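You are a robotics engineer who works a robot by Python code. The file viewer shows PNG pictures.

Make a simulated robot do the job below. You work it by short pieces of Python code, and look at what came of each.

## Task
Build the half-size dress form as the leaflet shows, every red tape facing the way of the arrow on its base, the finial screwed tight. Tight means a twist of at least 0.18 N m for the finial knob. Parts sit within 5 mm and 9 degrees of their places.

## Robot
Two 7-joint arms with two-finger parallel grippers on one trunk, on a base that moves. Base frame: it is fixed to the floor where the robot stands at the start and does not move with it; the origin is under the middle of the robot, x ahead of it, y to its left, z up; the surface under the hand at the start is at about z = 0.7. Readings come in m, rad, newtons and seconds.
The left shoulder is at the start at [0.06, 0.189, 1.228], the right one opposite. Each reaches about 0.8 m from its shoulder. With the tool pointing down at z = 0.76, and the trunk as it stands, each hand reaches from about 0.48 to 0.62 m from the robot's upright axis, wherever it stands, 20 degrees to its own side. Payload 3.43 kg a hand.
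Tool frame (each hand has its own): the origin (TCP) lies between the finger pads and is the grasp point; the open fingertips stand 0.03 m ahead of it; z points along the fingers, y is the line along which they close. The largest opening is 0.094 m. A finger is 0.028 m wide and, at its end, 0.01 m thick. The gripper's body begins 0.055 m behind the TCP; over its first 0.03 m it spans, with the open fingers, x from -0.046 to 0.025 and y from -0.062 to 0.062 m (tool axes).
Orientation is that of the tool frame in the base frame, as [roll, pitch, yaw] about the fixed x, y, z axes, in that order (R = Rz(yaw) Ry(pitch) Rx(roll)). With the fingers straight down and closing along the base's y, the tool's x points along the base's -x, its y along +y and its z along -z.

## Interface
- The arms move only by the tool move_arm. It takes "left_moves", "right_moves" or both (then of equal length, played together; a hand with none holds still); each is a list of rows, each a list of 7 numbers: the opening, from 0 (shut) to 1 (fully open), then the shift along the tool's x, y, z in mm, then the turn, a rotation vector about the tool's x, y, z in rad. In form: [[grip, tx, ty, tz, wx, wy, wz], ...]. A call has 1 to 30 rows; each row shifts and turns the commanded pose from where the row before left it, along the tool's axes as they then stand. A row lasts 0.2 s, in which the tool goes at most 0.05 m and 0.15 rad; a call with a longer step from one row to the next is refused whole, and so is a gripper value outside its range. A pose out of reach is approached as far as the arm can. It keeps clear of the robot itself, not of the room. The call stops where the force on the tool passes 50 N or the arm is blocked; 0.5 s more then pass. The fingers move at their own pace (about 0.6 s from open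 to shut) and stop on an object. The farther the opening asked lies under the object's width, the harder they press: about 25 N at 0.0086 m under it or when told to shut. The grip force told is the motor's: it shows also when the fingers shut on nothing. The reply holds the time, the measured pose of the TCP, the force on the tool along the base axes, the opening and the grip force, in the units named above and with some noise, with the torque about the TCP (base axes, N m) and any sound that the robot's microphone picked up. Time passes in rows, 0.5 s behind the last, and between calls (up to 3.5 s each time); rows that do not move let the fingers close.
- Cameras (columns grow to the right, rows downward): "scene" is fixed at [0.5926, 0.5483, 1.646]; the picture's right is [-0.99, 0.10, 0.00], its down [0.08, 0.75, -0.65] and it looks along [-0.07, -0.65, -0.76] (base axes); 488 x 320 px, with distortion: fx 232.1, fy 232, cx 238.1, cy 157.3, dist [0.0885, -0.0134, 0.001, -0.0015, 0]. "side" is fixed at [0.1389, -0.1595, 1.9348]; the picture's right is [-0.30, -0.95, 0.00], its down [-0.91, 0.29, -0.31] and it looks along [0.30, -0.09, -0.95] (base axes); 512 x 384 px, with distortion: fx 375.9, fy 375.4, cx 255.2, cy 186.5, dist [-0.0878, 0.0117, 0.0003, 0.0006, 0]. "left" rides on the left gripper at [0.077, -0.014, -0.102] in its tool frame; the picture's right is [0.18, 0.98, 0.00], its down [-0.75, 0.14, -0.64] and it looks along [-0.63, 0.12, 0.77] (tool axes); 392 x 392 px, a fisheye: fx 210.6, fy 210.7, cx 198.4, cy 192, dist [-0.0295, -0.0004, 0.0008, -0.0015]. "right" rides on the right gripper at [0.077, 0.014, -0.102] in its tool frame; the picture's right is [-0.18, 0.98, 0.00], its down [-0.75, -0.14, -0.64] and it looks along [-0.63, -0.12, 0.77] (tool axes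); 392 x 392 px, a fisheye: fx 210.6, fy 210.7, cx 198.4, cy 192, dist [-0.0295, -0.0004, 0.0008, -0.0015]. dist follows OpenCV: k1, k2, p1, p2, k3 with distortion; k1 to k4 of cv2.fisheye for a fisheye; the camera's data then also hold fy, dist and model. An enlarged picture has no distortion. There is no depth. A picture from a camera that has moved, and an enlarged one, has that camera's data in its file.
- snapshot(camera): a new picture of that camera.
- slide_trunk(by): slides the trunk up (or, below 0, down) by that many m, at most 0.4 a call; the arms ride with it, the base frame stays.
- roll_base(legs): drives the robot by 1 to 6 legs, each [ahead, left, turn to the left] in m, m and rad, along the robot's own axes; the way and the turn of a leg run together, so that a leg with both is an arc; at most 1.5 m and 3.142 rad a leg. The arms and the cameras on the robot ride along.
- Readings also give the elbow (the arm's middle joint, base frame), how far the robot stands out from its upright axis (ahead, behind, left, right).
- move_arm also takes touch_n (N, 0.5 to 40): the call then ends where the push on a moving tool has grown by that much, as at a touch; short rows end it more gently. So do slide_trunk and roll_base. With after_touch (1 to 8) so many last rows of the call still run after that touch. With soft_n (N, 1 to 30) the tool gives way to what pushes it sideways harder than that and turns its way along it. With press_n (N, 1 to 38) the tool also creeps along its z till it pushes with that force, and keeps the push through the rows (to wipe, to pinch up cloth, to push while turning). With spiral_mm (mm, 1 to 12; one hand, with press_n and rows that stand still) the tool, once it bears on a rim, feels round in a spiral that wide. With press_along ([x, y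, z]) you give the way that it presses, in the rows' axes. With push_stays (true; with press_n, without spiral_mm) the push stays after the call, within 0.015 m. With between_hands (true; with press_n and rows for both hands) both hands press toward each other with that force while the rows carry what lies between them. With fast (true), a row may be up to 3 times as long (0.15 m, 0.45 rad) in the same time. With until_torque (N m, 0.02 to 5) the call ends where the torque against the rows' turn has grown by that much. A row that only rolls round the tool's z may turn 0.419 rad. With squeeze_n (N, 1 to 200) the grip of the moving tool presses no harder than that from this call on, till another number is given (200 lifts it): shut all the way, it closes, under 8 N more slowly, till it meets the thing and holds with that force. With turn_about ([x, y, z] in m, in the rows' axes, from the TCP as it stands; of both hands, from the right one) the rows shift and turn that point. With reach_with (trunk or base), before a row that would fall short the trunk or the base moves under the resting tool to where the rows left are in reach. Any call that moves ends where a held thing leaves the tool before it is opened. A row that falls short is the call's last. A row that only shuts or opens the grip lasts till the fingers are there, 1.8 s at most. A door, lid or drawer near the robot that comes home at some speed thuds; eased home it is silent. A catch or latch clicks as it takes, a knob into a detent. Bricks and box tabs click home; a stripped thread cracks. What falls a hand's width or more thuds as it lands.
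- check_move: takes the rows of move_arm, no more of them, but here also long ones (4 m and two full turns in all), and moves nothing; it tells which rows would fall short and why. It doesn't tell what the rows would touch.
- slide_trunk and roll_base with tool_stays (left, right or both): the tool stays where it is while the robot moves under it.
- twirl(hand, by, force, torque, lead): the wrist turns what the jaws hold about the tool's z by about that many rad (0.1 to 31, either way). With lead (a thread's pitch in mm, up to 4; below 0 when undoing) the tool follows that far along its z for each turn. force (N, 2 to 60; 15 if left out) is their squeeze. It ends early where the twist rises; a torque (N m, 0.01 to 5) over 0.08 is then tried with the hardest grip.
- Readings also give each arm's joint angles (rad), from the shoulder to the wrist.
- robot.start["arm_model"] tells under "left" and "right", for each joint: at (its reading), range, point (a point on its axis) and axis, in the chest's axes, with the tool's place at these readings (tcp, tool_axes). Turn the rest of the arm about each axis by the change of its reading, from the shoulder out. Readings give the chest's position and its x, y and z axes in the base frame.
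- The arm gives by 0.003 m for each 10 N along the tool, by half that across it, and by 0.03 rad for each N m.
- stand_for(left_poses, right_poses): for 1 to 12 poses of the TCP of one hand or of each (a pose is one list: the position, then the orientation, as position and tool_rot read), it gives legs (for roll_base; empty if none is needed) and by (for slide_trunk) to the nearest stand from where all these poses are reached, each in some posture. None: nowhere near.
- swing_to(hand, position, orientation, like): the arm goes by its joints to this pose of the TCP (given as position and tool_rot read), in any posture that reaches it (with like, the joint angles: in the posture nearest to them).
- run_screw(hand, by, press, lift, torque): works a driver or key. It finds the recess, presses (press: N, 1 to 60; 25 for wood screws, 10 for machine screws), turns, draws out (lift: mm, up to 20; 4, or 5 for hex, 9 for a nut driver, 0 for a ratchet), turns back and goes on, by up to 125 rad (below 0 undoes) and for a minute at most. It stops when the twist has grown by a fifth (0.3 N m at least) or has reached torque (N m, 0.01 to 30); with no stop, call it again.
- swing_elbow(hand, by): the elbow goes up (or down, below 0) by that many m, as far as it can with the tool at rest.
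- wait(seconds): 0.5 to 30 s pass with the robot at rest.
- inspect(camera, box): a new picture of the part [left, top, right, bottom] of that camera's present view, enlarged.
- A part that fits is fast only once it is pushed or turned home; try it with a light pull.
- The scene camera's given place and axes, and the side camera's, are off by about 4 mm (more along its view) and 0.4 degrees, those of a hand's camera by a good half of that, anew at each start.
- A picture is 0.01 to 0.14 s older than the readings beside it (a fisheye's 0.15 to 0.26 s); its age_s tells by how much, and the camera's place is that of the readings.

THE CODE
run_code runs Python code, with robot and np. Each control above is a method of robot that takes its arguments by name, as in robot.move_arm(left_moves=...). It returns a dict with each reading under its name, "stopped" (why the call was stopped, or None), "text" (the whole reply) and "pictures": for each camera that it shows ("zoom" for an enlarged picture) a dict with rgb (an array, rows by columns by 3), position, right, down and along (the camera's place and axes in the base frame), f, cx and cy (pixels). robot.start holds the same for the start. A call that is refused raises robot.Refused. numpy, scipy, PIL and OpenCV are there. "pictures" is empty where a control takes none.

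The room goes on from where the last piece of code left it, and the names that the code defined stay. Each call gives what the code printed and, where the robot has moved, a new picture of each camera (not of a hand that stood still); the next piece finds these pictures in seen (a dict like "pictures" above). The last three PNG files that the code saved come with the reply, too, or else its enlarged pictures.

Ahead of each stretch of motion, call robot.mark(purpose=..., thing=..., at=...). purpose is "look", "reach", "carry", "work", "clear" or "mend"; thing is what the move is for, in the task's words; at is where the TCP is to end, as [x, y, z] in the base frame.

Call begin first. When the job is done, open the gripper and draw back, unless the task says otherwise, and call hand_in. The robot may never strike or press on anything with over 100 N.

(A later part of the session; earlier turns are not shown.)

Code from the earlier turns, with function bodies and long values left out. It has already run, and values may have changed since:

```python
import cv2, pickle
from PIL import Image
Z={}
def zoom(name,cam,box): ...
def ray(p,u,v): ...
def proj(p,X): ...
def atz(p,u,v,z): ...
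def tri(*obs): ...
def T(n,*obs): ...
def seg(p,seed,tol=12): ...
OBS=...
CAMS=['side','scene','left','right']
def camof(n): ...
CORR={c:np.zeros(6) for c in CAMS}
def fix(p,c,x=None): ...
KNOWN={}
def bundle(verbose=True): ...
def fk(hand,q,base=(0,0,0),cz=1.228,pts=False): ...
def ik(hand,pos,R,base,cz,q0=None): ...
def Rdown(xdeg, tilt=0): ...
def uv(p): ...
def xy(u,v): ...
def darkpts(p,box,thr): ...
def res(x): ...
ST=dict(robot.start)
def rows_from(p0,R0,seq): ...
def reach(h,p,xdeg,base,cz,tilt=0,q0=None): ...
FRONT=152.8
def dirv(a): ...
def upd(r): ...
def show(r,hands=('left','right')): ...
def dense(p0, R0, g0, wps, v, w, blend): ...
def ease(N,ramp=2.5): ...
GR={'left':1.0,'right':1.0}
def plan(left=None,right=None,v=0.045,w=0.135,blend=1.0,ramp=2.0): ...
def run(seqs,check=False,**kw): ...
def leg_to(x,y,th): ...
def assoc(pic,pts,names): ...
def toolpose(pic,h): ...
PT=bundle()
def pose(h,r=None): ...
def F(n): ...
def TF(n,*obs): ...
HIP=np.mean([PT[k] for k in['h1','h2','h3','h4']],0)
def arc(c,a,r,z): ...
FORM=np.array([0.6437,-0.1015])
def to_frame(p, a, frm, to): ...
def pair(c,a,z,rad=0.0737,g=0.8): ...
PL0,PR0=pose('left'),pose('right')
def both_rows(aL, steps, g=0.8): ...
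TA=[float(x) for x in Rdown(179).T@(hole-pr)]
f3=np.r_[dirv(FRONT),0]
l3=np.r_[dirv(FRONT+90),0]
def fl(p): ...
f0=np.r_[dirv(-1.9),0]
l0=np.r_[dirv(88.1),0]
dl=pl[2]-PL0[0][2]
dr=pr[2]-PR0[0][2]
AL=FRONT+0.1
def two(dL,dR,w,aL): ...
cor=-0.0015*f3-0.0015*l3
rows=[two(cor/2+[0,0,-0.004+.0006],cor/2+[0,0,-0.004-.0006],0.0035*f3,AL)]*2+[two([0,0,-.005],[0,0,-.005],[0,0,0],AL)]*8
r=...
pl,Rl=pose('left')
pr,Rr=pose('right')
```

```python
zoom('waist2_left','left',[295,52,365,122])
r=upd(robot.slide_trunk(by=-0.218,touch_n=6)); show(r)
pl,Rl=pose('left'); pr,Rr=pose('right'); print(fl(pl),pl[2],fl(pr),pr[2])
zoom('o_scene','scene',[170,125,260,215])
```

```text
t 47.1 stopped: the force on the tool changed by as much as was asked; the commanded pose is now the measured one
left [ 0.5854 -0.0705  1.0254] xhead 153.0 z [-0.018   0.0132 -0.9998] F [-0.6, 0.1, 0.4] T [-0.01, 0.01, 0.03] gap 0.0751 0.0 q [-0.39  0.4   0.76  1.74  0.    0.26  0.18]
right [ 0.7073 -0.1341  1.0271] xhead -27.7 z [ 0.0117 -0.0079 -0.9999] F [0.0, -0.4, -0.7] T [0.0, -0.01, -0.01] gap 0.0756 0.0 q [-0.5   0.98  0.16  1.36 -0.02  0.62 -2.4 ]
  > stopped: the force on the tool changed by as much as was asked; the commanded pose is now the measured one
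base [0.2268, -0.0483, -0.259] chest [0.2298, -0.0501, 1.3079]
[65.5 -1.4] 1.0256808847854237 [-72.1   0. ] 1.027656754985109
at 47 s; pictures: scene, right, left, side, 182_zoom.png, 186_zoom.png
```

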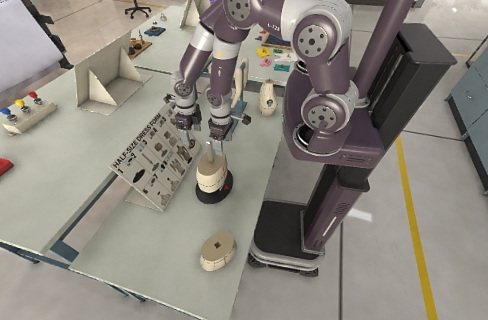

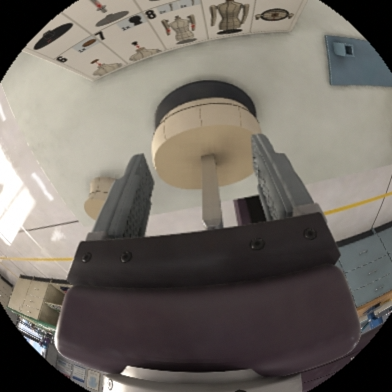

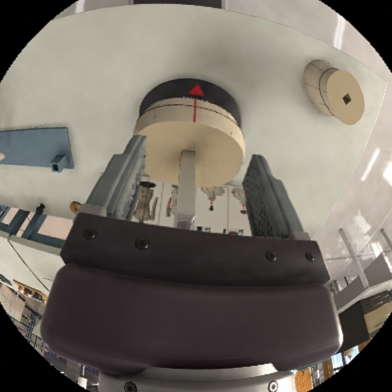

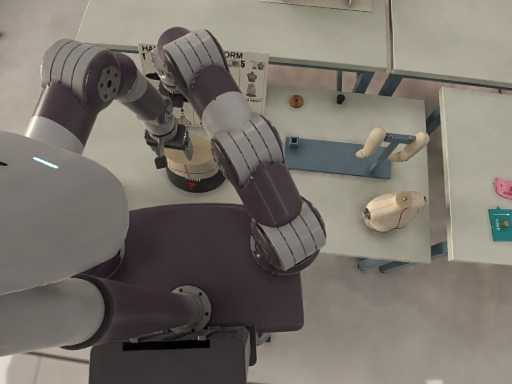

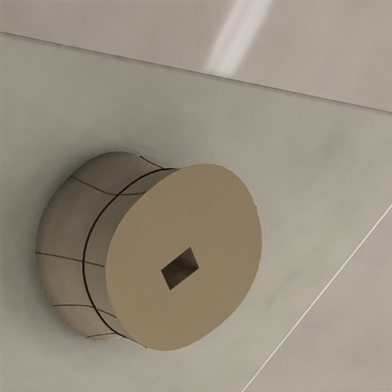

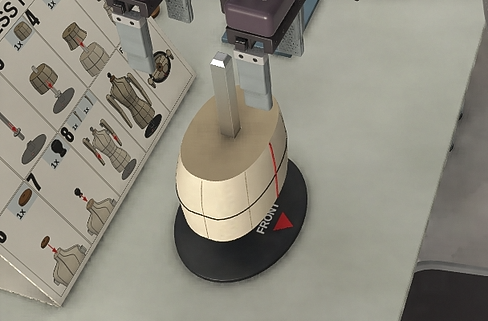

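```python
print(r['text'])
zoom('p_left','left',[125,70,255,235]); zoom('p_right','right',[140,70,270,235]); zoom('p_scene','scene',[180,130,250,210]); zoom('p_side','side',[160,130,230,200])
for n in ['p_left','p_right','p_scene','p_side']:
    print(n,proj(F(n),[[*FORM,z] for z in (.8755,1.002)]+[PT['atip']]).round(1).tolist())
Image.fromarray(cv2.resize(np.hstack([Z['p_left']['rgb'],Z['p_right']['rgb']]),None,fx=2,fy=2,interpolation=cv2.INTER_CUBIC)).save('a.png')
Image.fromarray(cv2.resize(Z['p_scene']['rgb'],None,fx=2,fy=2,interpolation=cv2.INTER_CUBIC)).save('b.png')
Image.fromarray(Z['p_side']['rgb']).save('c.png')
```

```text
time: 47.1
left_position: [0.5854, -0.0705, 1.0254]
left_tool_rot: [3.138, -0.022, 2.671]
left_ft_force: [-0.6, 0.1, 0.4]
left_ft_torque: [-0.01, 0.01, 0.03]
left_finger_gap: 0.0751
left_finger_force: 0.0
left_joint angles: [-0.386, 0.398, 0.764, 1.742, 0.0, 0.26, 0.175]
left_elbow: [0.5086, -0.0158, 1.4844]
right_position: [0.7073, -0.1341, 1.0271]
right_tool_rot: [3.14, -0.014, -0.484]
right_ft_force: [0.0, -0.4, -0.7]
right_ft_torque: [0.0, -0.01, -0.01]
right_finger_gap: 0.0756
right_finger_force: 0.0
right_joint angles: [-0.501, 0.981, 0.164, 1.363, -0.021, 0.621, -2.398]
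right_elbow: [0.5175, -0.1754, 1.4291]
trunk travel left (down, up): [-0.882, 0.108]
robot x, y, heading: [0.2268, -0.0483, -0.259]
stands out: [0.583, 0.261, 0.275, 0.277]
chest position: [0.2298, -0.0501, 1.3079]
chest axes: [[0.967, -0.2547, -0.0017], [0.2547, 0.967, -0.0003], [0.0018, -0.0001, 1.0]]
stopped: the force on the tool changed by as much as was asked; the commanded pose is now the measured one
p_left [[196.1, 227.8], [185.9, 370.2], [216.3, 56.9]]
p_right [[199.0, 231.2], [209.2, 373.7], [205.6, 216.3]]
p_scene [[229.2, 129.7], [217.7, 46.5], [299.6, 234.2]]
p_side [[217.4, 109.0], [174.2, 8.1], [235.9, 322.9]]
at 47 s; pictures: a.png, b.png, c.png
```

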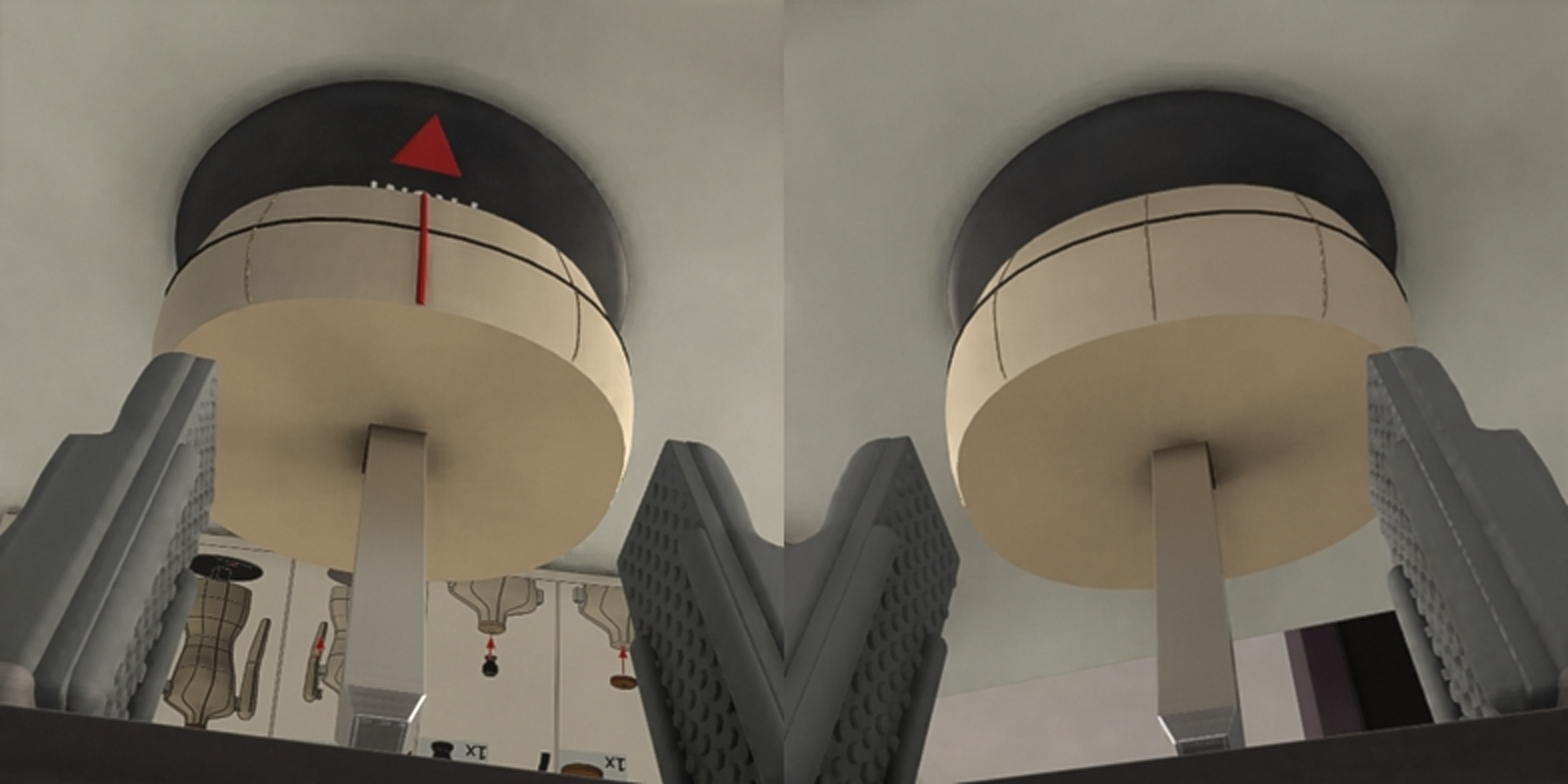

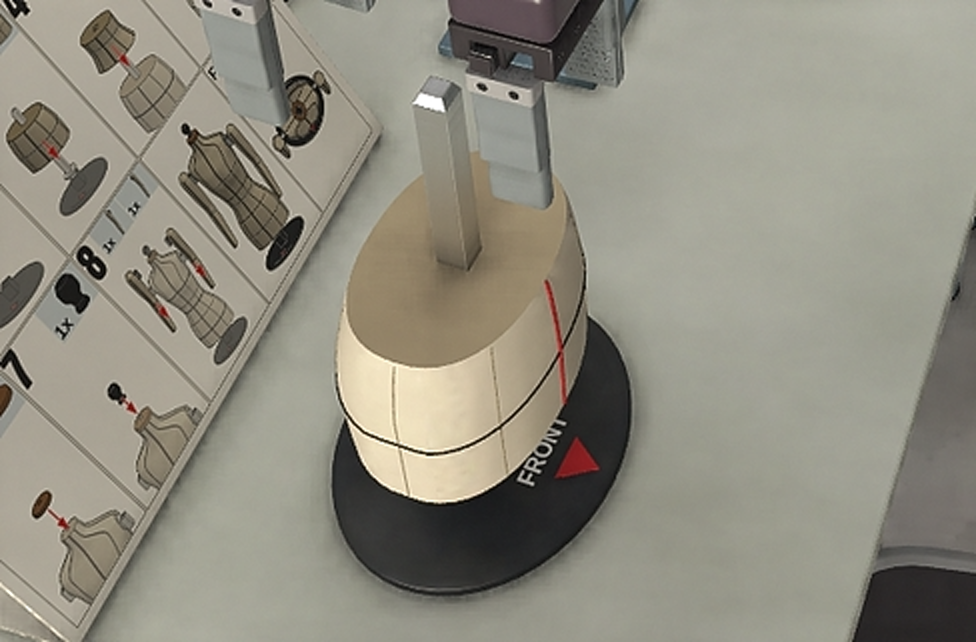

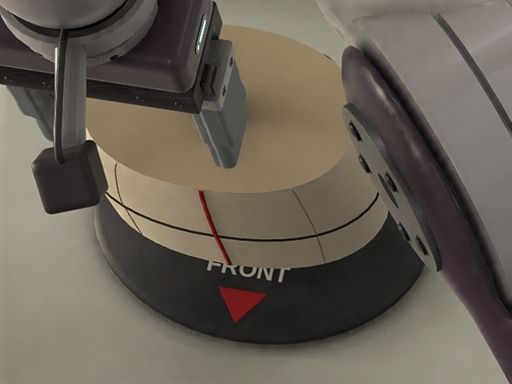

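```python
PTOP=TF('pole top',('p_left',190,367),('p_right',209.5,373),('p_scene',218,43)); print(fl(PTOP))
c=TF('corner front-left(+y)',('p_left',213.5,216),('p_scene',234.5,134.5)); print(fl(c))
c=TF('tape top',('p_left',210.5,152),('p_scene',273.5,140.5),('p_side',201,191)); print(fl(c))
c=TF('tape cross',('p_left',211.7,115),('p_scene',280.5,174),('p_side',215,238)); print(fl(c))
c=TF('tape bottom',('p_scene',282.5,202.5),('p_side',230,264)); print(fl(c))
for pic,pts in [('p_left',[(184.5,211.5),(213.5,216)]),('p_right',[(184.5,225),(212,220.5)])]:
    for z in (.872,.876,.88): print(pic,z,[fl(atz(F(pic),u,v,z)) for u,v in pts])
assoc('waist2_left',[(160.5,270),(190,246.5),(199.5,267.5),(170,290.5)],['w1','w2','w3','w4'])
PT=bundle(False)
W=np.array([PT[k] for k in['w1','w2','w3','w4']]); print(W,W.mean(0))
for a,b in [(0,1),(1,2),(2,3),(3,0)]: d=W[b]-W[a]; print(np.degrees(np.arctan2(d[1],d[0])),np.linalg.norm(d))
for k,seed in [('waist_side',(180,130)),('waist_scene',(200,170)),('waist2_left',(200,200))]:
    c=seg(Z[k],seed,9); P=np.array([atz(F(k),u,v,W[:,2].mean()) for u,v in c]); e=cv2.fitEllipse((P[:,:2]*1000).astype(np.float32)); a=e[2]
    d=(P[:,:2]-W.mean(0)[:2])@np.array([dirv(a),dirv(a+90)]).T
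    print(k,e,d.min(0),d.max(0))
```

```text
pole top [ 0.6433 -0.1016  1.0026] [2.6 1.  2.8]
[0.4 0.3]
corner front-left(+y) [ 0.6366 -0.0875  0.8819] [1.4 1.4]
[12.7 -9.2]
tape top [ 0.5971 -0.0791  0.8778] [2.  0.5 1.5]
[51.7  1.4]
tape cross [ 0.5917 -0.0764  0.8217] [1.  1.1 0.9]
[57.7  1.4]
tape bottom [ 0.5932 -0.0771  0.7681] [0.5 0.5]
[56.1  1.4]
p_left 0.872 [array([8.7, 9.3]), array([  9.1, -10.2])]
p_left 0.876 [array([10.8,  9.4]), array([11.2, -9.8])]
p_left 0.88 [array([12.9,  9.4]), array([13.3, -9.4])]
p_right 0.872 [array([-4.6, -9.1]), array([-4.4,  9.8])]
p_right 0.876 [array([-6.8, -8.7]), array([-6.7,  9.9])]
p_right 0.88 [array([-9. , -8.4]), array([-8.9,  9.9])]
waist2_left w2 [ 5.4 -0.2]
waist2_left w3 [2.5 0.2]
waist2_left w4 [4.4 1. ]
waist2_left w1 [ 8.  -0.1]
[[0.651  0.2148 0.7793]
 [0.6346 0.2046 0.7793]
 [0.6249 0.2206 0.7786]
 [0.6413 0.2308 0.7791]] [0.6379 0.2177 0.7791]
-148.25040711933676 0.01934340683426567
121.23703746118008 0.01865693979883966
32.01640010901083 0.019296967229255595
-58.59585135114788 0.018732554382208673
waist_side ((637.5018920898438, 219.85260009765625), (89.6921157836914, 128.652587890625), 121.2895278930664) [-0.0422 -0.0637] [0.0464 0.062 ]
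waist_scene ((636.7351684570312, 218.50784301757812), (90.23235321044922, 129.8145294189453), 120.89713287353516) [-0.0427 -0.0635] [0.0462 0.0635]
waist2_left ((636.39453125, 217.8927764892578), (89.70906829833984, 126.7920150756836), 120.74978637695312) [-0.0432 -0.0609] [0.0453 0.0633]
at 47 s; pictures: none, as the robot has not moved
```

```python
WC=np.array([0.6372,0.2185]); WF=121.2
def onplane(p,u,v,P0,n):
    o,d=ray(p,u,v); return o+d*((P0-o)@n)/(d@n)
n=np.r_[dirv(WF+90),0]; P0=np.r_[WC,0.78]; ff=np.r_[dirv(WF),0]
for u,v in [(287,204),(286,212),(286.5,222),(289,234),(292,244),(295,253)]:
    X=onplane(F('waist_scene'),u,v,P0,n); print('tape',round((X-P0)@ff,4),round(X[2],4))
X=TF('x',('waist_scene',287,204),('waist_side',165,228)); print((X-P0)@ff,(X-P0)@n)
for u,v in [(324,168),(342,183),(389,207)]: pass
for u,v in [(304,238),(320,249),(360,283)]:
    X=onplane(F('waist_side'),u,v,P0,ff); print('side seam',round((X-P0)@n,4),round(X[2],4))
for u,v in [(324,168),(341,184),(365,196),(389,207)]:
    X=onplane(F('waist_side'),u,v,P0,n); print('back?',round((X-P0)@ff,4),round(X[2],4))
p,R=toolpose(Z['f2_left'],'left')
for u,v in [(178,120),(200,250),(184,258)]:
    X=onplane(F('f2_left'),u,v,p+R@[.0135,0,0],R[:,0]); print('pad',R.T@(X-p))
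Image.fromarray(cv2.resize(Z['waist_scene']['rgb'][40:310,110:380],None,fx=3,fy=3,interpolation=cv2.INTER_CUBIC)).save('a.png')
```

```text
tape 0.0468 0.7844
tape 0.0442 0.7638
tape 0.0431 0.7428
tape 0.0443 0.7231
tape 0.0466 0.7095
tape 0.0492 0.6981
x [0.6128 0.2572 0.7799] [0.3 0.3]
0.04577489289235219 0.0008266336926567271
side seam 0.0556 0.7636
side seam 0.053 0.7338
side seam 0.0728 0.7059
back? -0.0337 0.6976
back? -0.0328 0.6667
back? -0.0365 0.6316
back? -0.0409 0.5956
pad [0.0135 0.0268 0.0299]
pad [0.0135 0.0249 0.0026]
pad [0.0135 0.023  0.0007]
at 47 s; pictures: a.png
```

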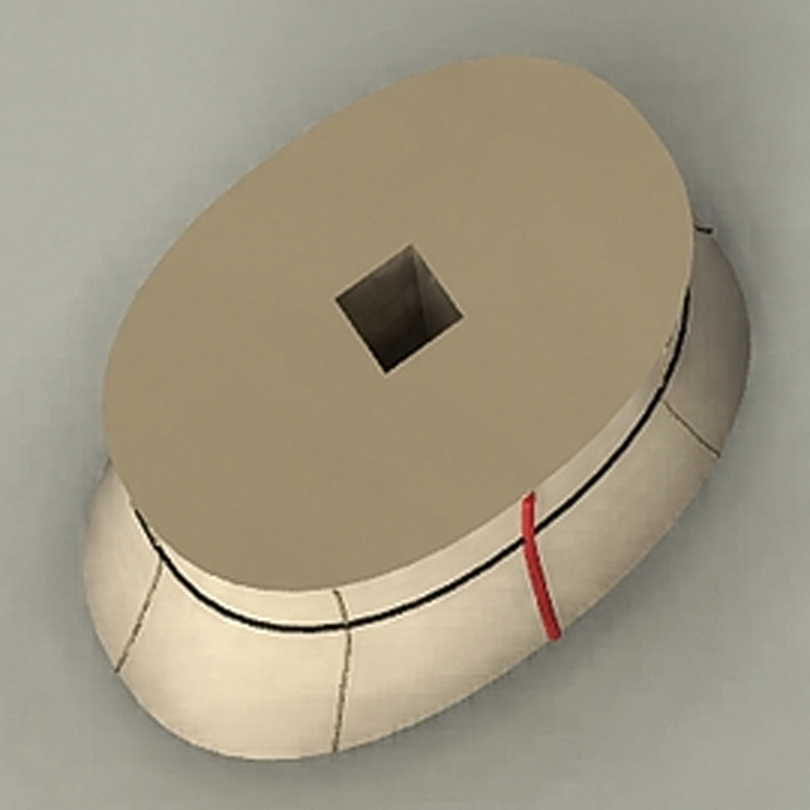

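```python
GR['left']=GR['right']=0.8
WG=WC+0.0016*dirv(WF); NECK=np.array([0.2888,-0.6573])
pl,Rl=pose('left'); pr,Rr=pose('right')
L=[([0.595,0.06,1.0],Rdown(180),0.95),([*WG,0.89],Rdown(WF+90),1.0),([*WG,0.83],Rdown(WF+90),1.0,0.03)]
Rw=[([0.60,-0.32,1.06],Rdown(310),0.8),([0.43,-0.50,1.06],Rdown(283),0.8),([*NECK,1.02],Rdown(256),0.8),([*NECK,0.975],Rdown(256),0.8,0.03)]
s=plan(left=L,right=Rw); r=run(s,check=True)
if 'every row' in r['text']:
    robot.mark(purpose="reach",thing="waist block",at=[*WG,0.789])
    r=run(s)
```

```text
19 rows: every row is in reach
t 52.3 stopped: None
left [0.6375 0.2187 0.8301] xhead -148.8 z [-0.0037 -0.0016 -1.    ] F [-0.2, 0.8, 0.8] T [0.04, -0.01, 0.02] gap 0.0932 0.1 q [ 0.58  1.01  0.95  1.12 -0.    0.07  0.22]
right [ 0.286  -0.6597  0.9737] xhead -104.2 z [ 0.003   0.0013 -1.    ] F [0.6, 0.5, -0.6] T [-0.02, 0.0, 0.0] gap 0.0756 0.1 q [ 1.2   0.95  0.27  1.58  0.01  0.34 -2.79]
  > left joints allow a turn about the tool's z of: [5.934, -5.585]
  > right joints allow a turn about the tool's z of: [5.76, -0.175]
base [0.2268, -0.0483, -0.259] chest [0.2286, -0.0521, 1.3079]
at 52 s; pictures: scene, right, left, side
```

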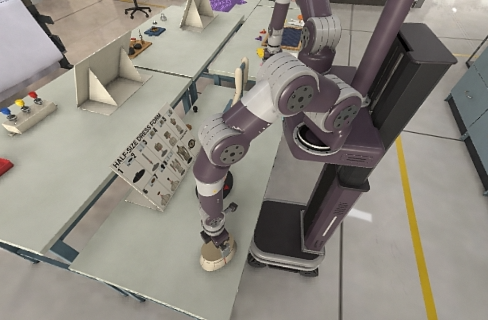

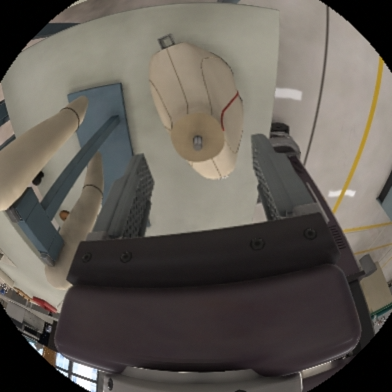

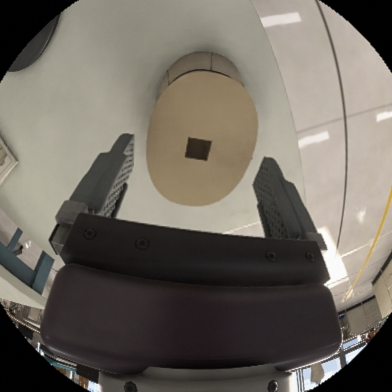

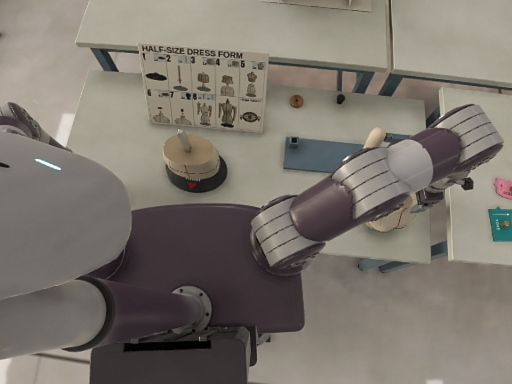

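```python
zoom('q_left','left',[115,55,285,225]); pl,Rl=pose('left'); print(pl,Rl[:,2])
c=seg(Z['q_left'],(190,130),14)
im=Z['q_left']['rgb'].copy(); cv2.polylines(im,[c.astype(np.int32)],True,(0,255,0),1); Image.fromarray(cv2.resize(im,None,fx=2,fy=2,interpolation=cv2.INTER_CUBIC)).save('a.png')
for z in (0.779,0.781,0.783):
    P=np.array([Rl.T@(atz(F('q_left'),u,v,z)-pl) for u,v in c]); print(z,P.min(0),P.max(0),(P.min(0)+P.max(0))/2,cv2.fitEllipse((P[:,:2]*1000).astype(np.float32)))
g=ST['left_finger_gap']/2+.0012
print(proj(F('q_left'),[pl+Rl@[.0135,-g,.03],pl+Rl@[.0135,g,.03]])*2)
print(proj(F('q_left'),W)*2)
```

```text
[0.6361 0.2188 0.8302] [-0.0028  0.0022 -1.    ]
0.779 [-0.0654 -0.045   0.051 ] [0.0812 0.0467 0.0513] [0.0079 0.0009 0.0512] ((4.173200607299805, -0.2911224365234375), (90.01492309570312, 146.96116638183594), 81.63615417480469)
0.781 [-0.0635 -0.0446  0.049 ] [0.0812 0.0459 0.0493] [0.0088 0.0007 0.0492] ((5.147668838500977, -0.4750709533691406), (88.83954620361328, 145.04220581054688), 81.63615417480469)
0.783 [-0.0617 -0.0442  0.047 ] [0.0811 0.0451 0.0473] [0.0097 0.0005 0.0472] ((6.122137069702148, -0.6590185165405273), (87.66416931152344, 143.1232452392578), 81.63614654541016)
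[[141.8078 427.6255]
 [631.5233 513.0929]]
[[326.9136 516.2094]
 [338.5046 438.5323]
 [422.907  451.8975]
 [406.16   528.432 ]]
at 52 s; pictures: a.png
```

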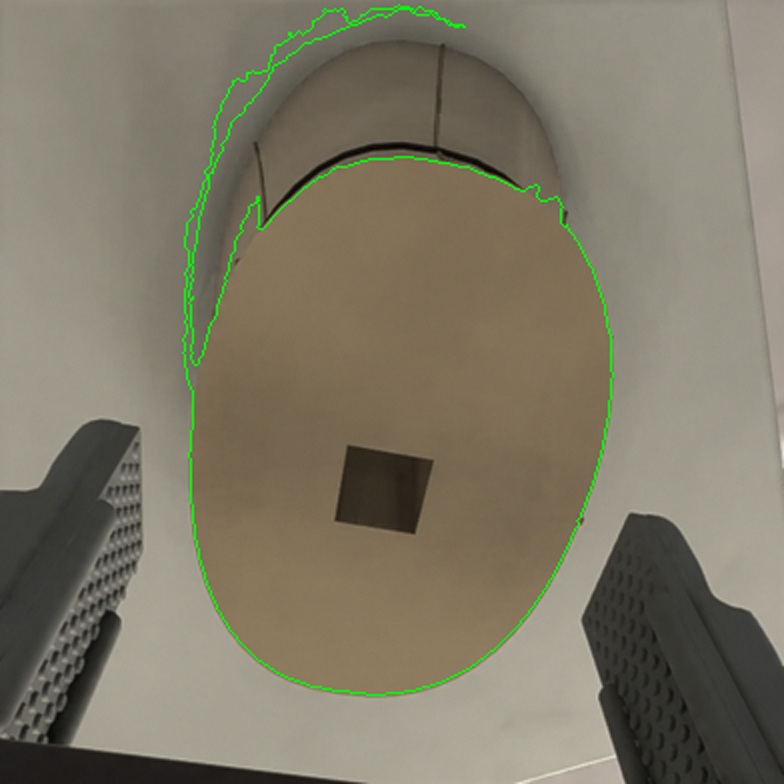

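```python
zt=0.781
P=np.array([Rl.T@(atz(F('q_left'),u,v,zt)-pl) for u,v in c if v>200]); ylo,yhi=P[:,1].min(),P[:,1].max(); print(ylo,yhi,yhi-ylo)
H=np.array([Rl.T@(atz(F('q_left'),u/2-.25,v/2-.25,zt)-pl) for u,v in [(347,445),(433.5,460.5),(415,534),(334.5,520.5)]]); print(H,H.mean(0))
d=(H[1]-H[0]+H[2]-H[3]); e=(H[0]-H[3]+H[1]-H[2]); print('yaw',np.degrees(np.arctan2(-d[0],d[1])),np.degrees(np.arctan2(e[1],e[0])))
tgt=pl+Rl@[H.mean(0)[0],(ylo+yhi)/2,0.049]; tgt[2]=zt+0.008; print(tgt)
Rt=Rdown(WF+90)
seq=[(np.r_[tgt[:2],z],Rt,1.0) for z in np.linspace(0.824,tgt[2],8)]
r=run({'left':seq},touch_n=3)
pl,Rl=pose('left'); print(pl,Rl[:,2])
if not r['stopped']:
    r=upd(robot.move_arm(left_moves=[[0.0,0,0,0,0,0,0]])); GR['left']=0; show(r,['left'])
```

```text
-0.042925652899121106 0.045913745086051304 0.0888393979851724
[[ 0.0084 -0.0096  0.0491]
 [ 0.0083  0.0094  0.0492]
 [-0.0105  0.0094  0.0492]
 [-0.0104 -0.0096  0.0491]] [-0.0011 -0.0001  0.0492]
yaw 0.2244709413928734 0.0030713085688130397
[0.6361 0.2207 0.789 ]
t 54.3 stopped: None
left [0.6355 0.2216 0.7882] xhead -148.8 z [ 0.0025 -0.0003 -1.    ] F [-0.2, 0.0, -0.1] T [-0.06, 0.0, -0.01] gap 0.0932 0.1 q [0.59 1.18 0.91 1.   0.04 0.06 0.17]
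  > left joints allow a turn about the tool's z of: [5.934, -5.585]
base [0.2268, -0.0483, -0.259] chest [0.2287, -0.0521, 1.3079]
[0.6356 0.2219 0.7894] [ 0.0026  0.0005 -1.    ]
t 55.3 stopped: None
left [0.6371 0.221  0.7886] xhead -148.8 z [ 0.002   0.0005 -1.    ] F [-0.5, 0.2, 0.4] T [-0.02, -0.02, 0.0] gap 0.0876 25.3 q [0.59 1.18 0.9  1.   0.   0.06 0.21]
  > left joints allow a turn about the tool's z of: [5.934, -5.585]
base [0.2268, -0.0483, -0.259] chest [0.2286, -0.0521, 1.3079]
at 55 s; pictures: scene, left, side
```

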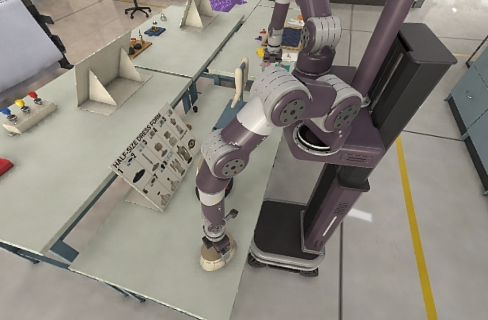

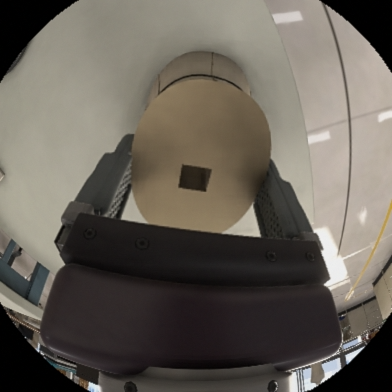

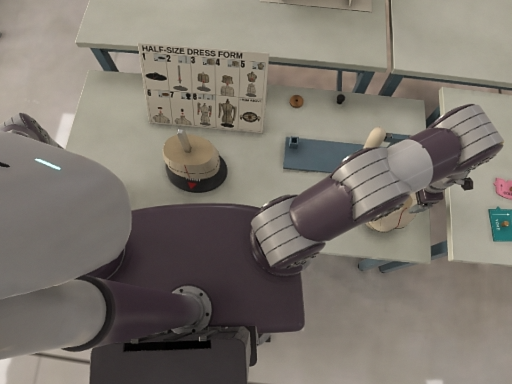

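```python
zoom('r0_left','left',[115,45,285,215]); PW0=pose('left'); pl,Rl=PW0
T_=FORM+0.0016*dirv(FRONT)
L=[(pl+[0,0,0.10],Rl,0,0.035),([0.639,0.13,1.04],Rdown(222),0),([0.641,0.01,1.118],Rdown(235),0),([*T_,1.118],Rdown(FRONT+90),0,0.035),([*T_,1.106],Rdown(FRONT+90),0,0.02)]
s=plan(left=L,v=0.04); print(np.array([x[0] for x in s['left']]))
robot.mark(purpose="carry",thing="waist block",at=[*T_,0.963])
r=run(s)
```

```text
[[ 0.6366  0.2194  0.799 ]
 [ 0.6366  0.2194  0.8245]
 [ 0.6366  0.2192  0.8585]
 [ 0.6367  0.2131  0.8922]
 [ 0.6371  0.1984  0.9257]
 [ 0.6377  0.1784  0.959 ]
 [ 0.6382  0.1585  0.9923]
 [ 0.6388  0.1372  1.0242]
 [ 0.6393  0.1106  1.0511]
 [ 0.6399  0.079   1.0732]
 [ 0.6404  0.0464  1.0943]
 [ 0.6409  0.0136  1.1105]
 [ 0.6413 -0.0199  1.1176]
 [ 0.6417 -0.0538  1.118 ]
 [ 0.6421 -0.0836  1.1156]
 [ 0.6423 -0.1008  1.1109]
 [ 0.6423 -0.1008  1.106 ]]
t 59.2 stopped: None
left [ 0.6429 -0.096   1.1036] xhead -117.4 z [-0.006  -0.0059 -1.    ] F [0.9, 0.1, -0.9] T [0.0, -0.01, -0.02] gap 0.0876 25.5 q [-0.34  0.3   0.7   1.58  0.01  0.57  1.68]
  > left joints allow a turn about the tool's z of: [4.712, -1.222]
base [0.2268, -0.0483, -0.259] chest [0.2279, -0.0512, 1.309]
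at 59 s; pictures: scene, left, side, 210_zoom.png
```

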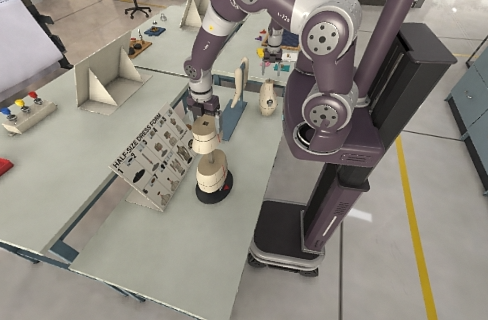

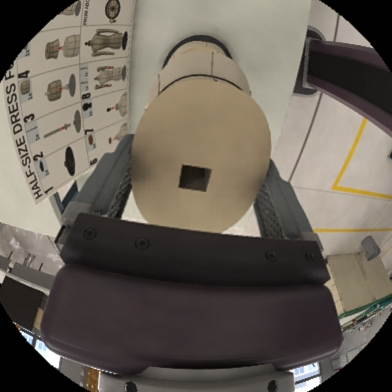

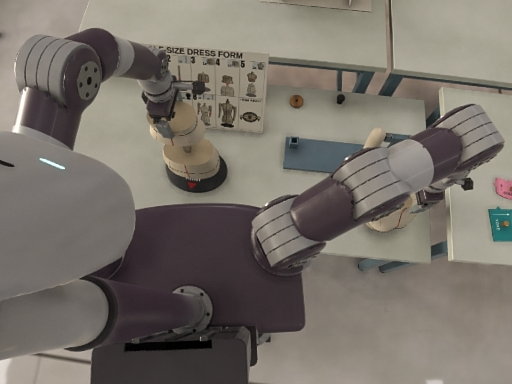

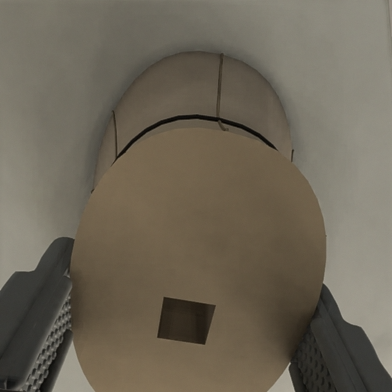

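```python
zoom('r1_left','left',[115,45,285,215]); pl,Rl=pose('left'); print(pl,Rl[:,2],fl(pl))
Image.fromarray(np.hstack([Z['r0_left']['rgb'],Z['r1_left']['rgb']])).save('a.png')
H=np.array([PW0[1].T@(atz(F('r0_left'),u,v,zt)-PW0[0]) for u,v in [(163,296),(216,305),(205,344),(157,338)]]); print(H.mean(0),PW0[0],PW0[1][:,2])
up_t=PW0[1].T@[0,0,1.]
hb=pl+Rl@(H.mean(0)-0.078*up_t); ht=pl+Rl@H.mean(0); print('top',fl(ht),ht[2],'bottom',fl(hb),hb[2])
zoom('r_scene','scene',[175,105,245,190]); Image.fromarray(cv2.resize(Z['r_scene']['rgb'],None,fx=2,fy=2,interpolation=cv2.INTER_CUBIC)).save('b.png')
print(proj(F('r_scene'),[ht,[*FORM,.877],[*FORM,.95]])*2)
```

```text
[ 0.6427 -0.0957  1.1051] [-0.0044 -0.0032 -1.    ] [ 3.6 -4.7]
[-0.002  -0.002   0.0095] [0.6366 0.2194 0.7905] [ 0.0025  0.0021 -1.    ]
top [ 1.6 -6.6] 1.0954971248643637 bottom [ 1.8 -6. ] 1.0174952575443637
[[454.1059 145.9098]
 [497.5127 430.3157]
 [485.6586 343.5569]]
at 59 s; pictures: a.png, b.png
```

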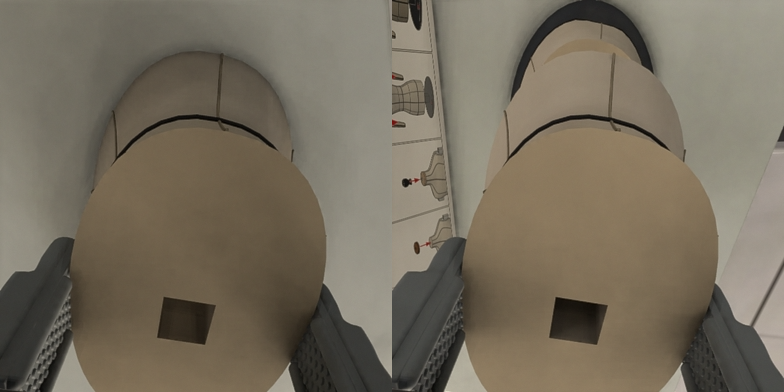

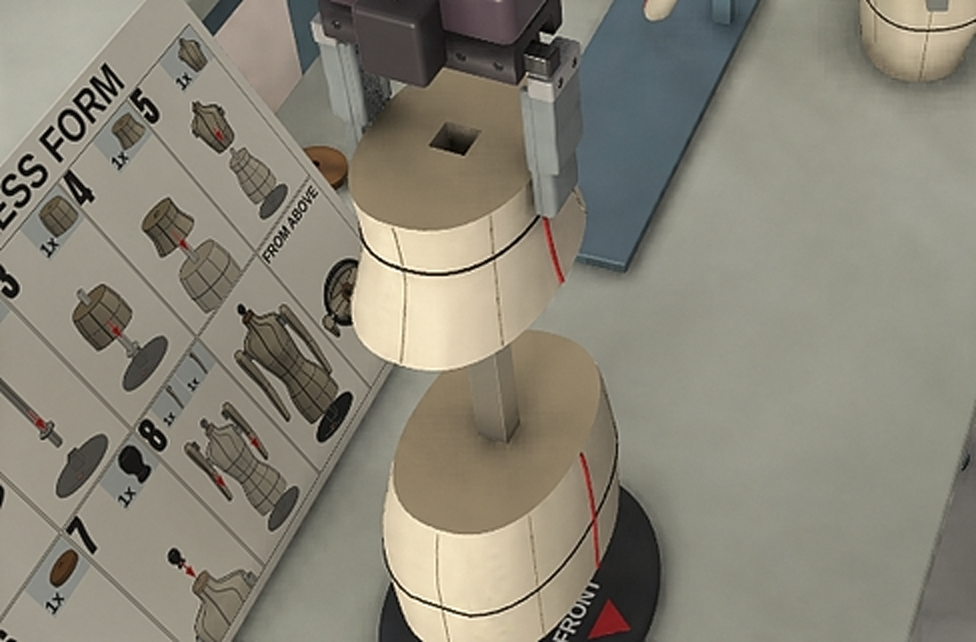

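```python
cor=-0.0014*f3+0.0056*l3
Rt=Rdown(FRONT+90)
seq=[(pl+cor*0.55+[0,0,-0.002],Rt,0),(pl+cor+[0,0,-0.006],Rt,0)]+[(pl+cor+[0,0,-z],Rt,0) for z in np.linspace(0.011,0.150,28)]
r=run({'left':seq},touch_n=5)
pl,Rl=pose('left'); print(pl,Rl[:,2],fl(pl))
```

```text
t 65.8 stopped: stopped in row 30 (left hand): the force on the tool changed by as much as was asked; the commanded pose now lies on the row's line, as far along as the tool got
left [ 0.6415 -0.104   0.9634] xhead -116.9 z [-0.0023  0.0012 -1.    ] F [0.1, 0.1, -0.4] T [0.14, 0.06, -0.03] gap 0.0876 24.2 q [-0.36  0.65  0.82  1.35 -0.    0.32  1.72]
  > left joints allow a turn about the tool's z of: [4.712, -1.222]
  > stopped in row 30 (left hand): the force on the tool changed by as much as was asked; the commanded pose now lies on the row's line, as far along as the tool got
base [0.2268, -0.0483, -0.259] chest [0.2276, -0.0529, 1.3069]
[ 0.6416 -0.103   0.9658] [ 0.0002  0.0024 -1.    ] [1.1 2.3]
at 66 s; pictures: scene, left, side
```

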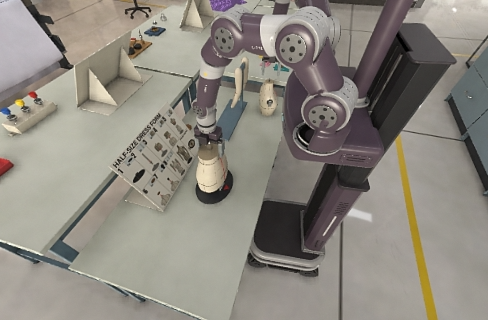

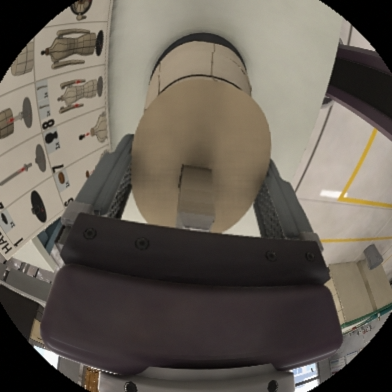

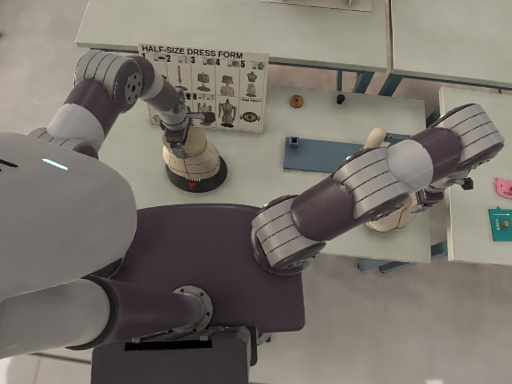

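```python
zoom('s_scene','scene',[175,125,245,210]); zoom('s_right','right',[125,25,275,185]); zoom('s2_right','right',[165,105,230,170])
Image.fromarray(cv2.resize(Z['s_scene']['rgb'],None,fx=2,fy=2,interpolation=cv2.INTER_CUBIC)).save('a.png')
Image.fromarray(cv2.resize(np.hstack([Z['s_right']['rgb'],Z['s2_right']['rgb']]),None,fx=2,fy=2,interpolation=cv2.INTER_CUBIC)).save('b.png')
pr,Rr=pose('right'); print(pr,Rr[:,2])
print(PT['neck'],PT['stud'],PT['csock']); print(proj(F('s2_right'),[PT['neck'],PT['stud']])*2+[784,0])
```

```text
[ 0.2872 -0.6588  0.9731] [ 0.002   0.0007 -1.    ]
[ 0.2885 -0.656   0.9063] [ 0.2894 -0.656   0.9237] [ 0.2954 -0.5604  0.8328]
[[1185.1735  439.9804]
 [1173.4306  551.5113]]
at 66 s; pictures: a.png, b.png
```

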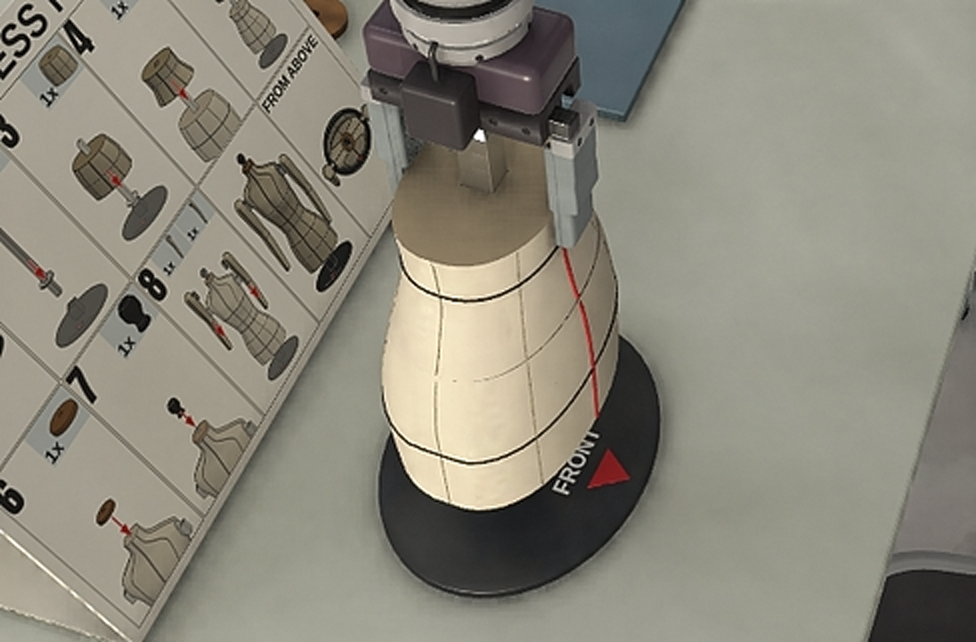

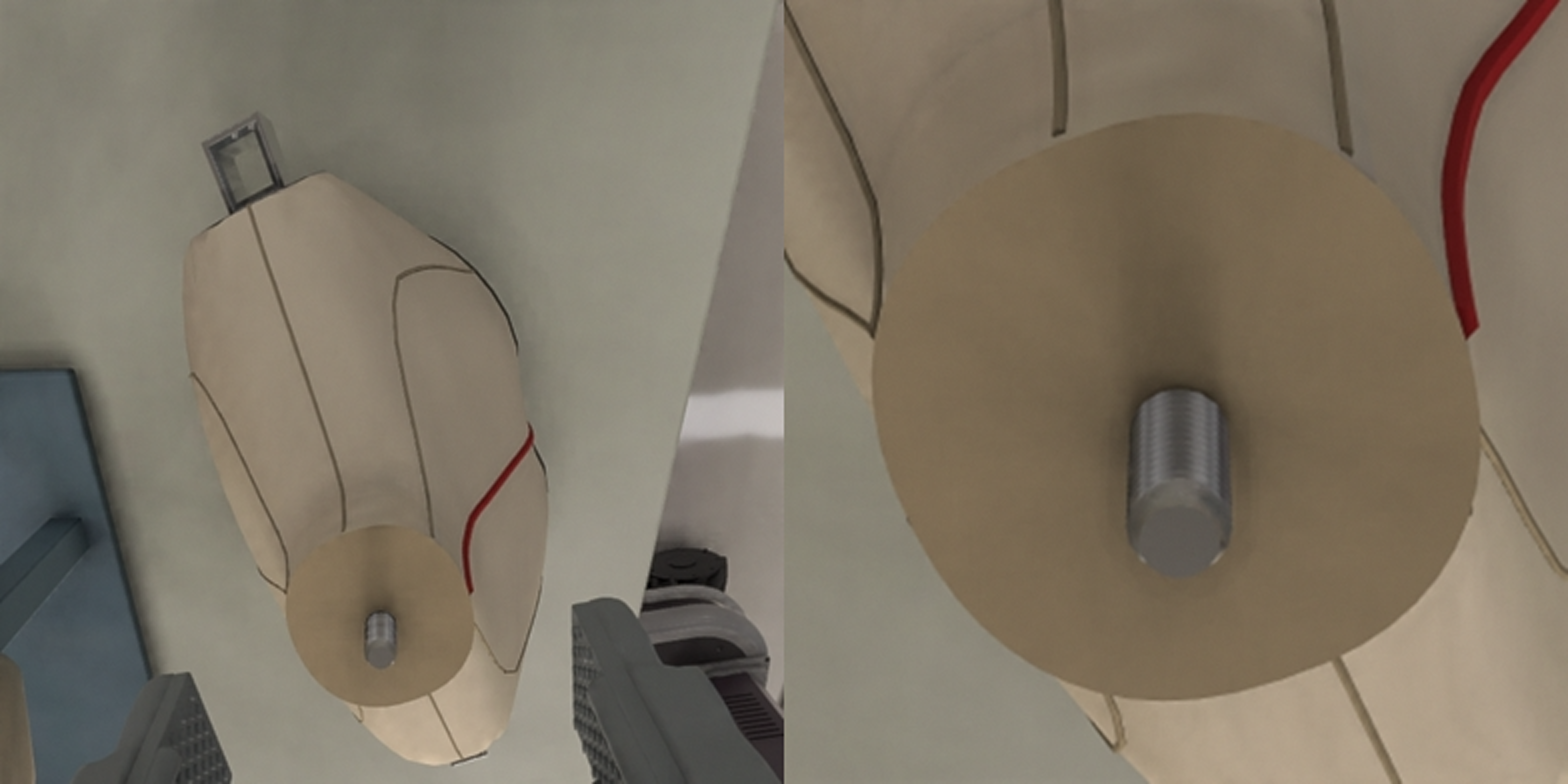

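```python
p,R=toolpose(Z['f1_right'],'right'); gg=0.0755/2+0.0012
OBS['ra']=[('f1_right',196,103)]; KNOWN['ra']=(p+R@[.0135,-gg,.03],0.0006)
OBS['rb']=[('f2_right',130,124)]; KNOWN['rb']=(p+R@[.0135,gg,.03],0.0006)
OBS['rc']=[('f1_right',268,281)]; KNOWN['rc']=(p+R@[-.0135,-gg,.03],0.0006)
OBS['neck'].append(('s2_right',(1178-784)/2,432/2)); OBS['stud'].append(('s2_right',(1179-784)/2,538/2))
OBS['ptop2']=[('p_left',190,367),('p_right',209.5,373),('p_scene',218,43)]
OBS['atip']+= [('p_left',218,57),('p_scene',299.5,234.5),('n_left',202.3,44.3)]
OBS['col2']=[('n_left',188.3,140.2),('n_right',192.7,142.5),('n_scene',269.8,235.3)]
PT=bundle(False)
for c in CAMS: print(c,CORR[c]*1000)
for n in ['neck','stud','csock','ra','rb','rc','ptop2','col2','atip','cap','fin']: print(n,PT[n],[np.round(proj(F(a),PT[n])[0]-[u,v],1).tolist() for a,u,v in OBS[n]])
zs=PT['csock'][2]
C=np.array([atz(F('s_right'),u/2,v/2,zs) for u,v in [(203,145),(256,120),(284,187),(230,213)]]); print(C,C.mean(0))
d=PT['csock']-C.mean(0); print('front',np.degrees(np.arctan2(d[1],d[0]))+90,np.linalg.norm(d),(PT['csock']+C.mean(0))/2)
c=seg(Z['s2_right'],(120,200),12); P=np.array([atz(F('s2_right'),u,v,PT['neck'][2]) for u,v in c])-PT['neck']
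for a in (176,166,86): d=P[:,:2]@dirv(a); print(a,d.min(),d.max())
n=np.r_[dirv(86),0]
for u,v in [(470,592),(466,560),(470,520),(490,492),(515,460),(531,432)]:
    X=onplane(F('s_right'),u/2,v/2,PT['neck'],n); print('tape',round((X-PT['neck'])@np.r_[dirv(176),0],4),round(X[2],4))
for cz in (1.307,1.35): print(reach('right',[*FORM,1.225],232.8,ST['robot x, y, heading'],cz,q0=[-.5,.3,.3,1.8,0,.6,-.6]))
```

```text
side [-0.6563  0.9483  0.4835 -0.8889  0.5105  1.4151]
scene [-0.8989 -0.5131  0.704   1.5449 -0.5205  1.4445]
left [ 0.1515 -1.9596 -1.0173  1.2089 -1.9744 -2.4267]
right [-0.7657 -1.3631 -0.345  -0.681   1.0082  2.1306]
neck [ 0.2893 -0.6574  0.9041] [[0.1, -1.6], [-0.6, 0.4], [0.3, -0.1]]
stud [ 0.2894 -0.6572  0.9214] [[0.3, 0.7], [-0.3, 0.3], [-0.1, 0.1]]
csock [ 0.2955 -0.5611  0.8308] [[0.2, 0.2], [-0.2, 0.1], [0.1, 0.2]]
ra [ 0.3153 -0.3813  0.743 ] [[-0.0, -0.1]]
rb [ 0.3166 -0.3034  0.7431] [[-0.0, -0.0]]
rc [ 0.3425 -0.3819  0.7432] [[-0.0, -0.1]]
ptop2 [ 0.6435 -0.1005  1.0002] [[-1.6, 0.2], [-0.7, 0.2], [0.2, 4.6]]
col2 [ 0.6435 -0.1018  0.765 ] [[0.1, 0.3], [0.6, 0.2], [-0.1, 0.5]]
atip [ 0.5758 -0.0673  0.7132] [[-0.9, -0.2], [0.5, 0.4], [0.2, 0.4], [-0.4, -0.0], [-1.6, 0.0], [0.0, -0.2], [-0.3, -0.0]]
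cap [ 0.7927 -0.5295  0.7101] [[0.4, 0.0], [-0.7, -0.3], [0.1, -0.7]]
fin [ 0.7441 -0.6832  0.7295] [[0.0, 0.1], [0.5, 0.9], [0.3, 1.4], [0.1, 0.9]]
[[ 0.2906 -0.7608  0.8308]
 [ 0.2762 -0.7592  0.8308]
 [ 0.2761 -0.7454  0.8308]
 [ 0.2916 -0.7469  0.8308]] [ 0.2836 -0.7531  0.8308]
front 176.44495288254075 0.19232310856668117 [ 0.2896 -0.6571  0.8308]
176 -0.02337713568530972 0.025662259085058443
166 -0.02355253826282824 0.029198789302569157
86 -0.02464031596974646 0.03679713559019897
tape 0.0238 0.9042
tape 0.0246 0.884
tape 0.0285 0.856
tape 0.0367 0.8386
tape 0.0479 0.8171
tape 0.0572 0.7933
right e=0.000 er=0.00 q=[-0.6   0.54  0.01  1.65  0.    0.94 -0.58]
right e=0.000 er=0.00 q=[-0.6   0.5   0.23  1.57  0.    0.84 -0.58]
at 66 s; pictures: none, as the robot has not moved
```

```python
NECK=np.array([0.2894,-0.6573]); CF=176.4; FORM=np.array([0.6436,-0.1014])
PARK=np.r_[xy(0.47,0.40),1.10]
robot.mark(purpose="clear",thing="waist block",at=[float(x) for x in PARK])
r=upd(robot.move_arm(left_moves=[[1.0,0,0,0,0,0,0]])); GR['left']=1.0
pl,Rl=pose('left')
s=plan(left=[(pl+[0,0,0.06],Rl,1.0,0.025),(np.r_[xy(0.60,0.28),1.07],Rdown(232),1.0),(PARK,Rdown(215),1.0)])
r=run(s)
robot.mark(purpose="reach",thing="chest block",at=[*NECK,0.909])
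s=plan(right=[([*NECK,0.945],Rdown(264.5),0.75),([*NECK,0.909],Rdown(264.5),0.68)],v=0.02,w=0.09)
r=run(s); pr,Rr=pose('right'); print(pr,Rr[:,2])
```

```text
t 69.8 stopped: None
left [0.5851 0.1778 1.0994] xhead -144.6 z [ 0.0058 -0.0064 -1.    ] F [-0.3, 0.0, 0.2] T [0.0, 0.0, 0.01] gap 0.0939 0.1 q [ 0.5  -0.03  0.86  1.97  0.03  0.34  0.35]
  > left joints allow a turn about the tool's z of: [3.316, -2.618]
base [0.2268, -0.0483, -0.259] chest [0.228, -0.0508, 1.306]
t 71.4 stopped: None
right [ 0.2891 -0.6561  0.9078] xhead -95.3 z [-0.0024  0.0022 -1.    ] F [-0.4, -0.4, 0.0] T [-0.01, 0.02, -0.02] gap 0.0642 0.1 q [ 1.18  1.13  0.27  1.48 -0.01  0.26 -2.92]
  > right joints allow a turn about the tool's z of: [5.934, 0.0]
base [0.2268, -0.0483, -0.259] chest [0.228, -0.0509, 1.306]
[ 0.2893 -0.6562  0.909 ] [-0.0015  0.0029 -1.    ]
at 71 s; pictures: scene, right, left, side
```

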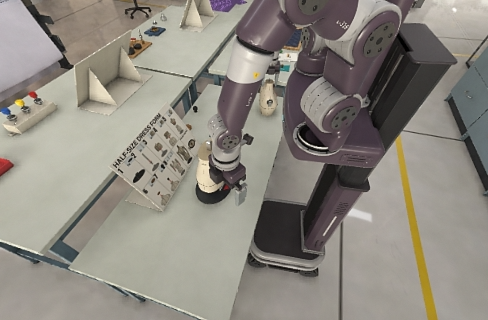

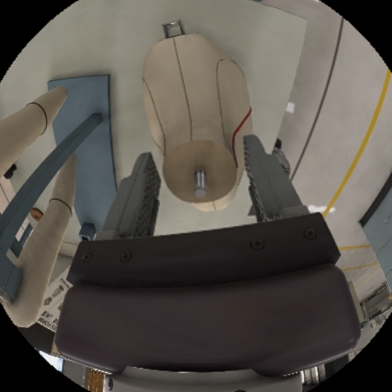

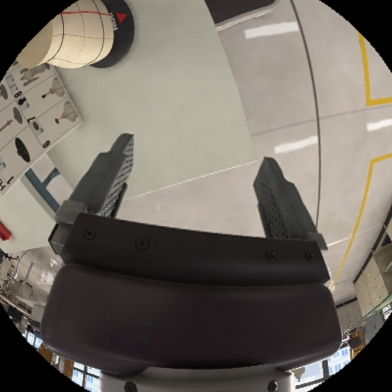

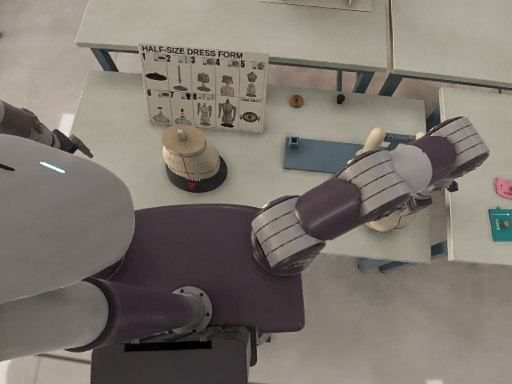

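```python
r=upd(robot.move_arm(right_moves=[[0.0,0,0,0,0,0,0]])); GR['right']=0; show(r,['right'])
zoom('t0_right','right',[110,15,290,215]); PC0=pose('right'); print(PC0[0],PC0[1][:,2])
robot.mark(purpose="carry",thing="chest block",at=[*FORM,1.162])
r=upd(robot.slide_trunk(by=0.06)); show(r,['right'])
zoom('t1_right','right',[110,15,290,215])
Image.fromarray(cv2.resize(np.hstack([Z['t0_right']['rgb'],Z['t1_right']['rgb']]),None,fx=2,fy=2,interpolation=cv2.INTER_CUBIC)).save('a.png')
```

```text
t 72.6 stopped: None
right [ 0.289  -0.6561  0.908 ] xhead -95.6 z [ 0.0002 -0.004  -1.    ] F [0.3, 0.2, 0.2] T [-0.01, 0.03, 0.02] gap 0.051 25.0 q [ 1.19  1.13  0.27  1.48 -0.    0.26 -2.91]
  > right joints allow a turn about the tool's z of: [5.934, 0.0]
base [0.2268, -0.0483, -0.259] chest [0.228, -0.0506, 1.306]
[ 0.2896 -0.6554  0.909 ] [-0.0012 -0.0027 -1.    ]
t 73.9 stopped: None
right [ 0.2897 -0.657   0.9667] xhead -95.7 z [ 0.0003 -0.003  -1.    ] F [0.0, -0.1, -3.9] T [-0.01, 0.01, 0.03] gap 0.051 25.2 q [ 1.19  1.14  0.26  1.48  0.    0.26 -2.91]
base [0.2268, -0.0483, -0.259] chest [0.2281, -0.0518, 1.3647]
at 74 s; pictures: scene, right, left, side, a.png
```

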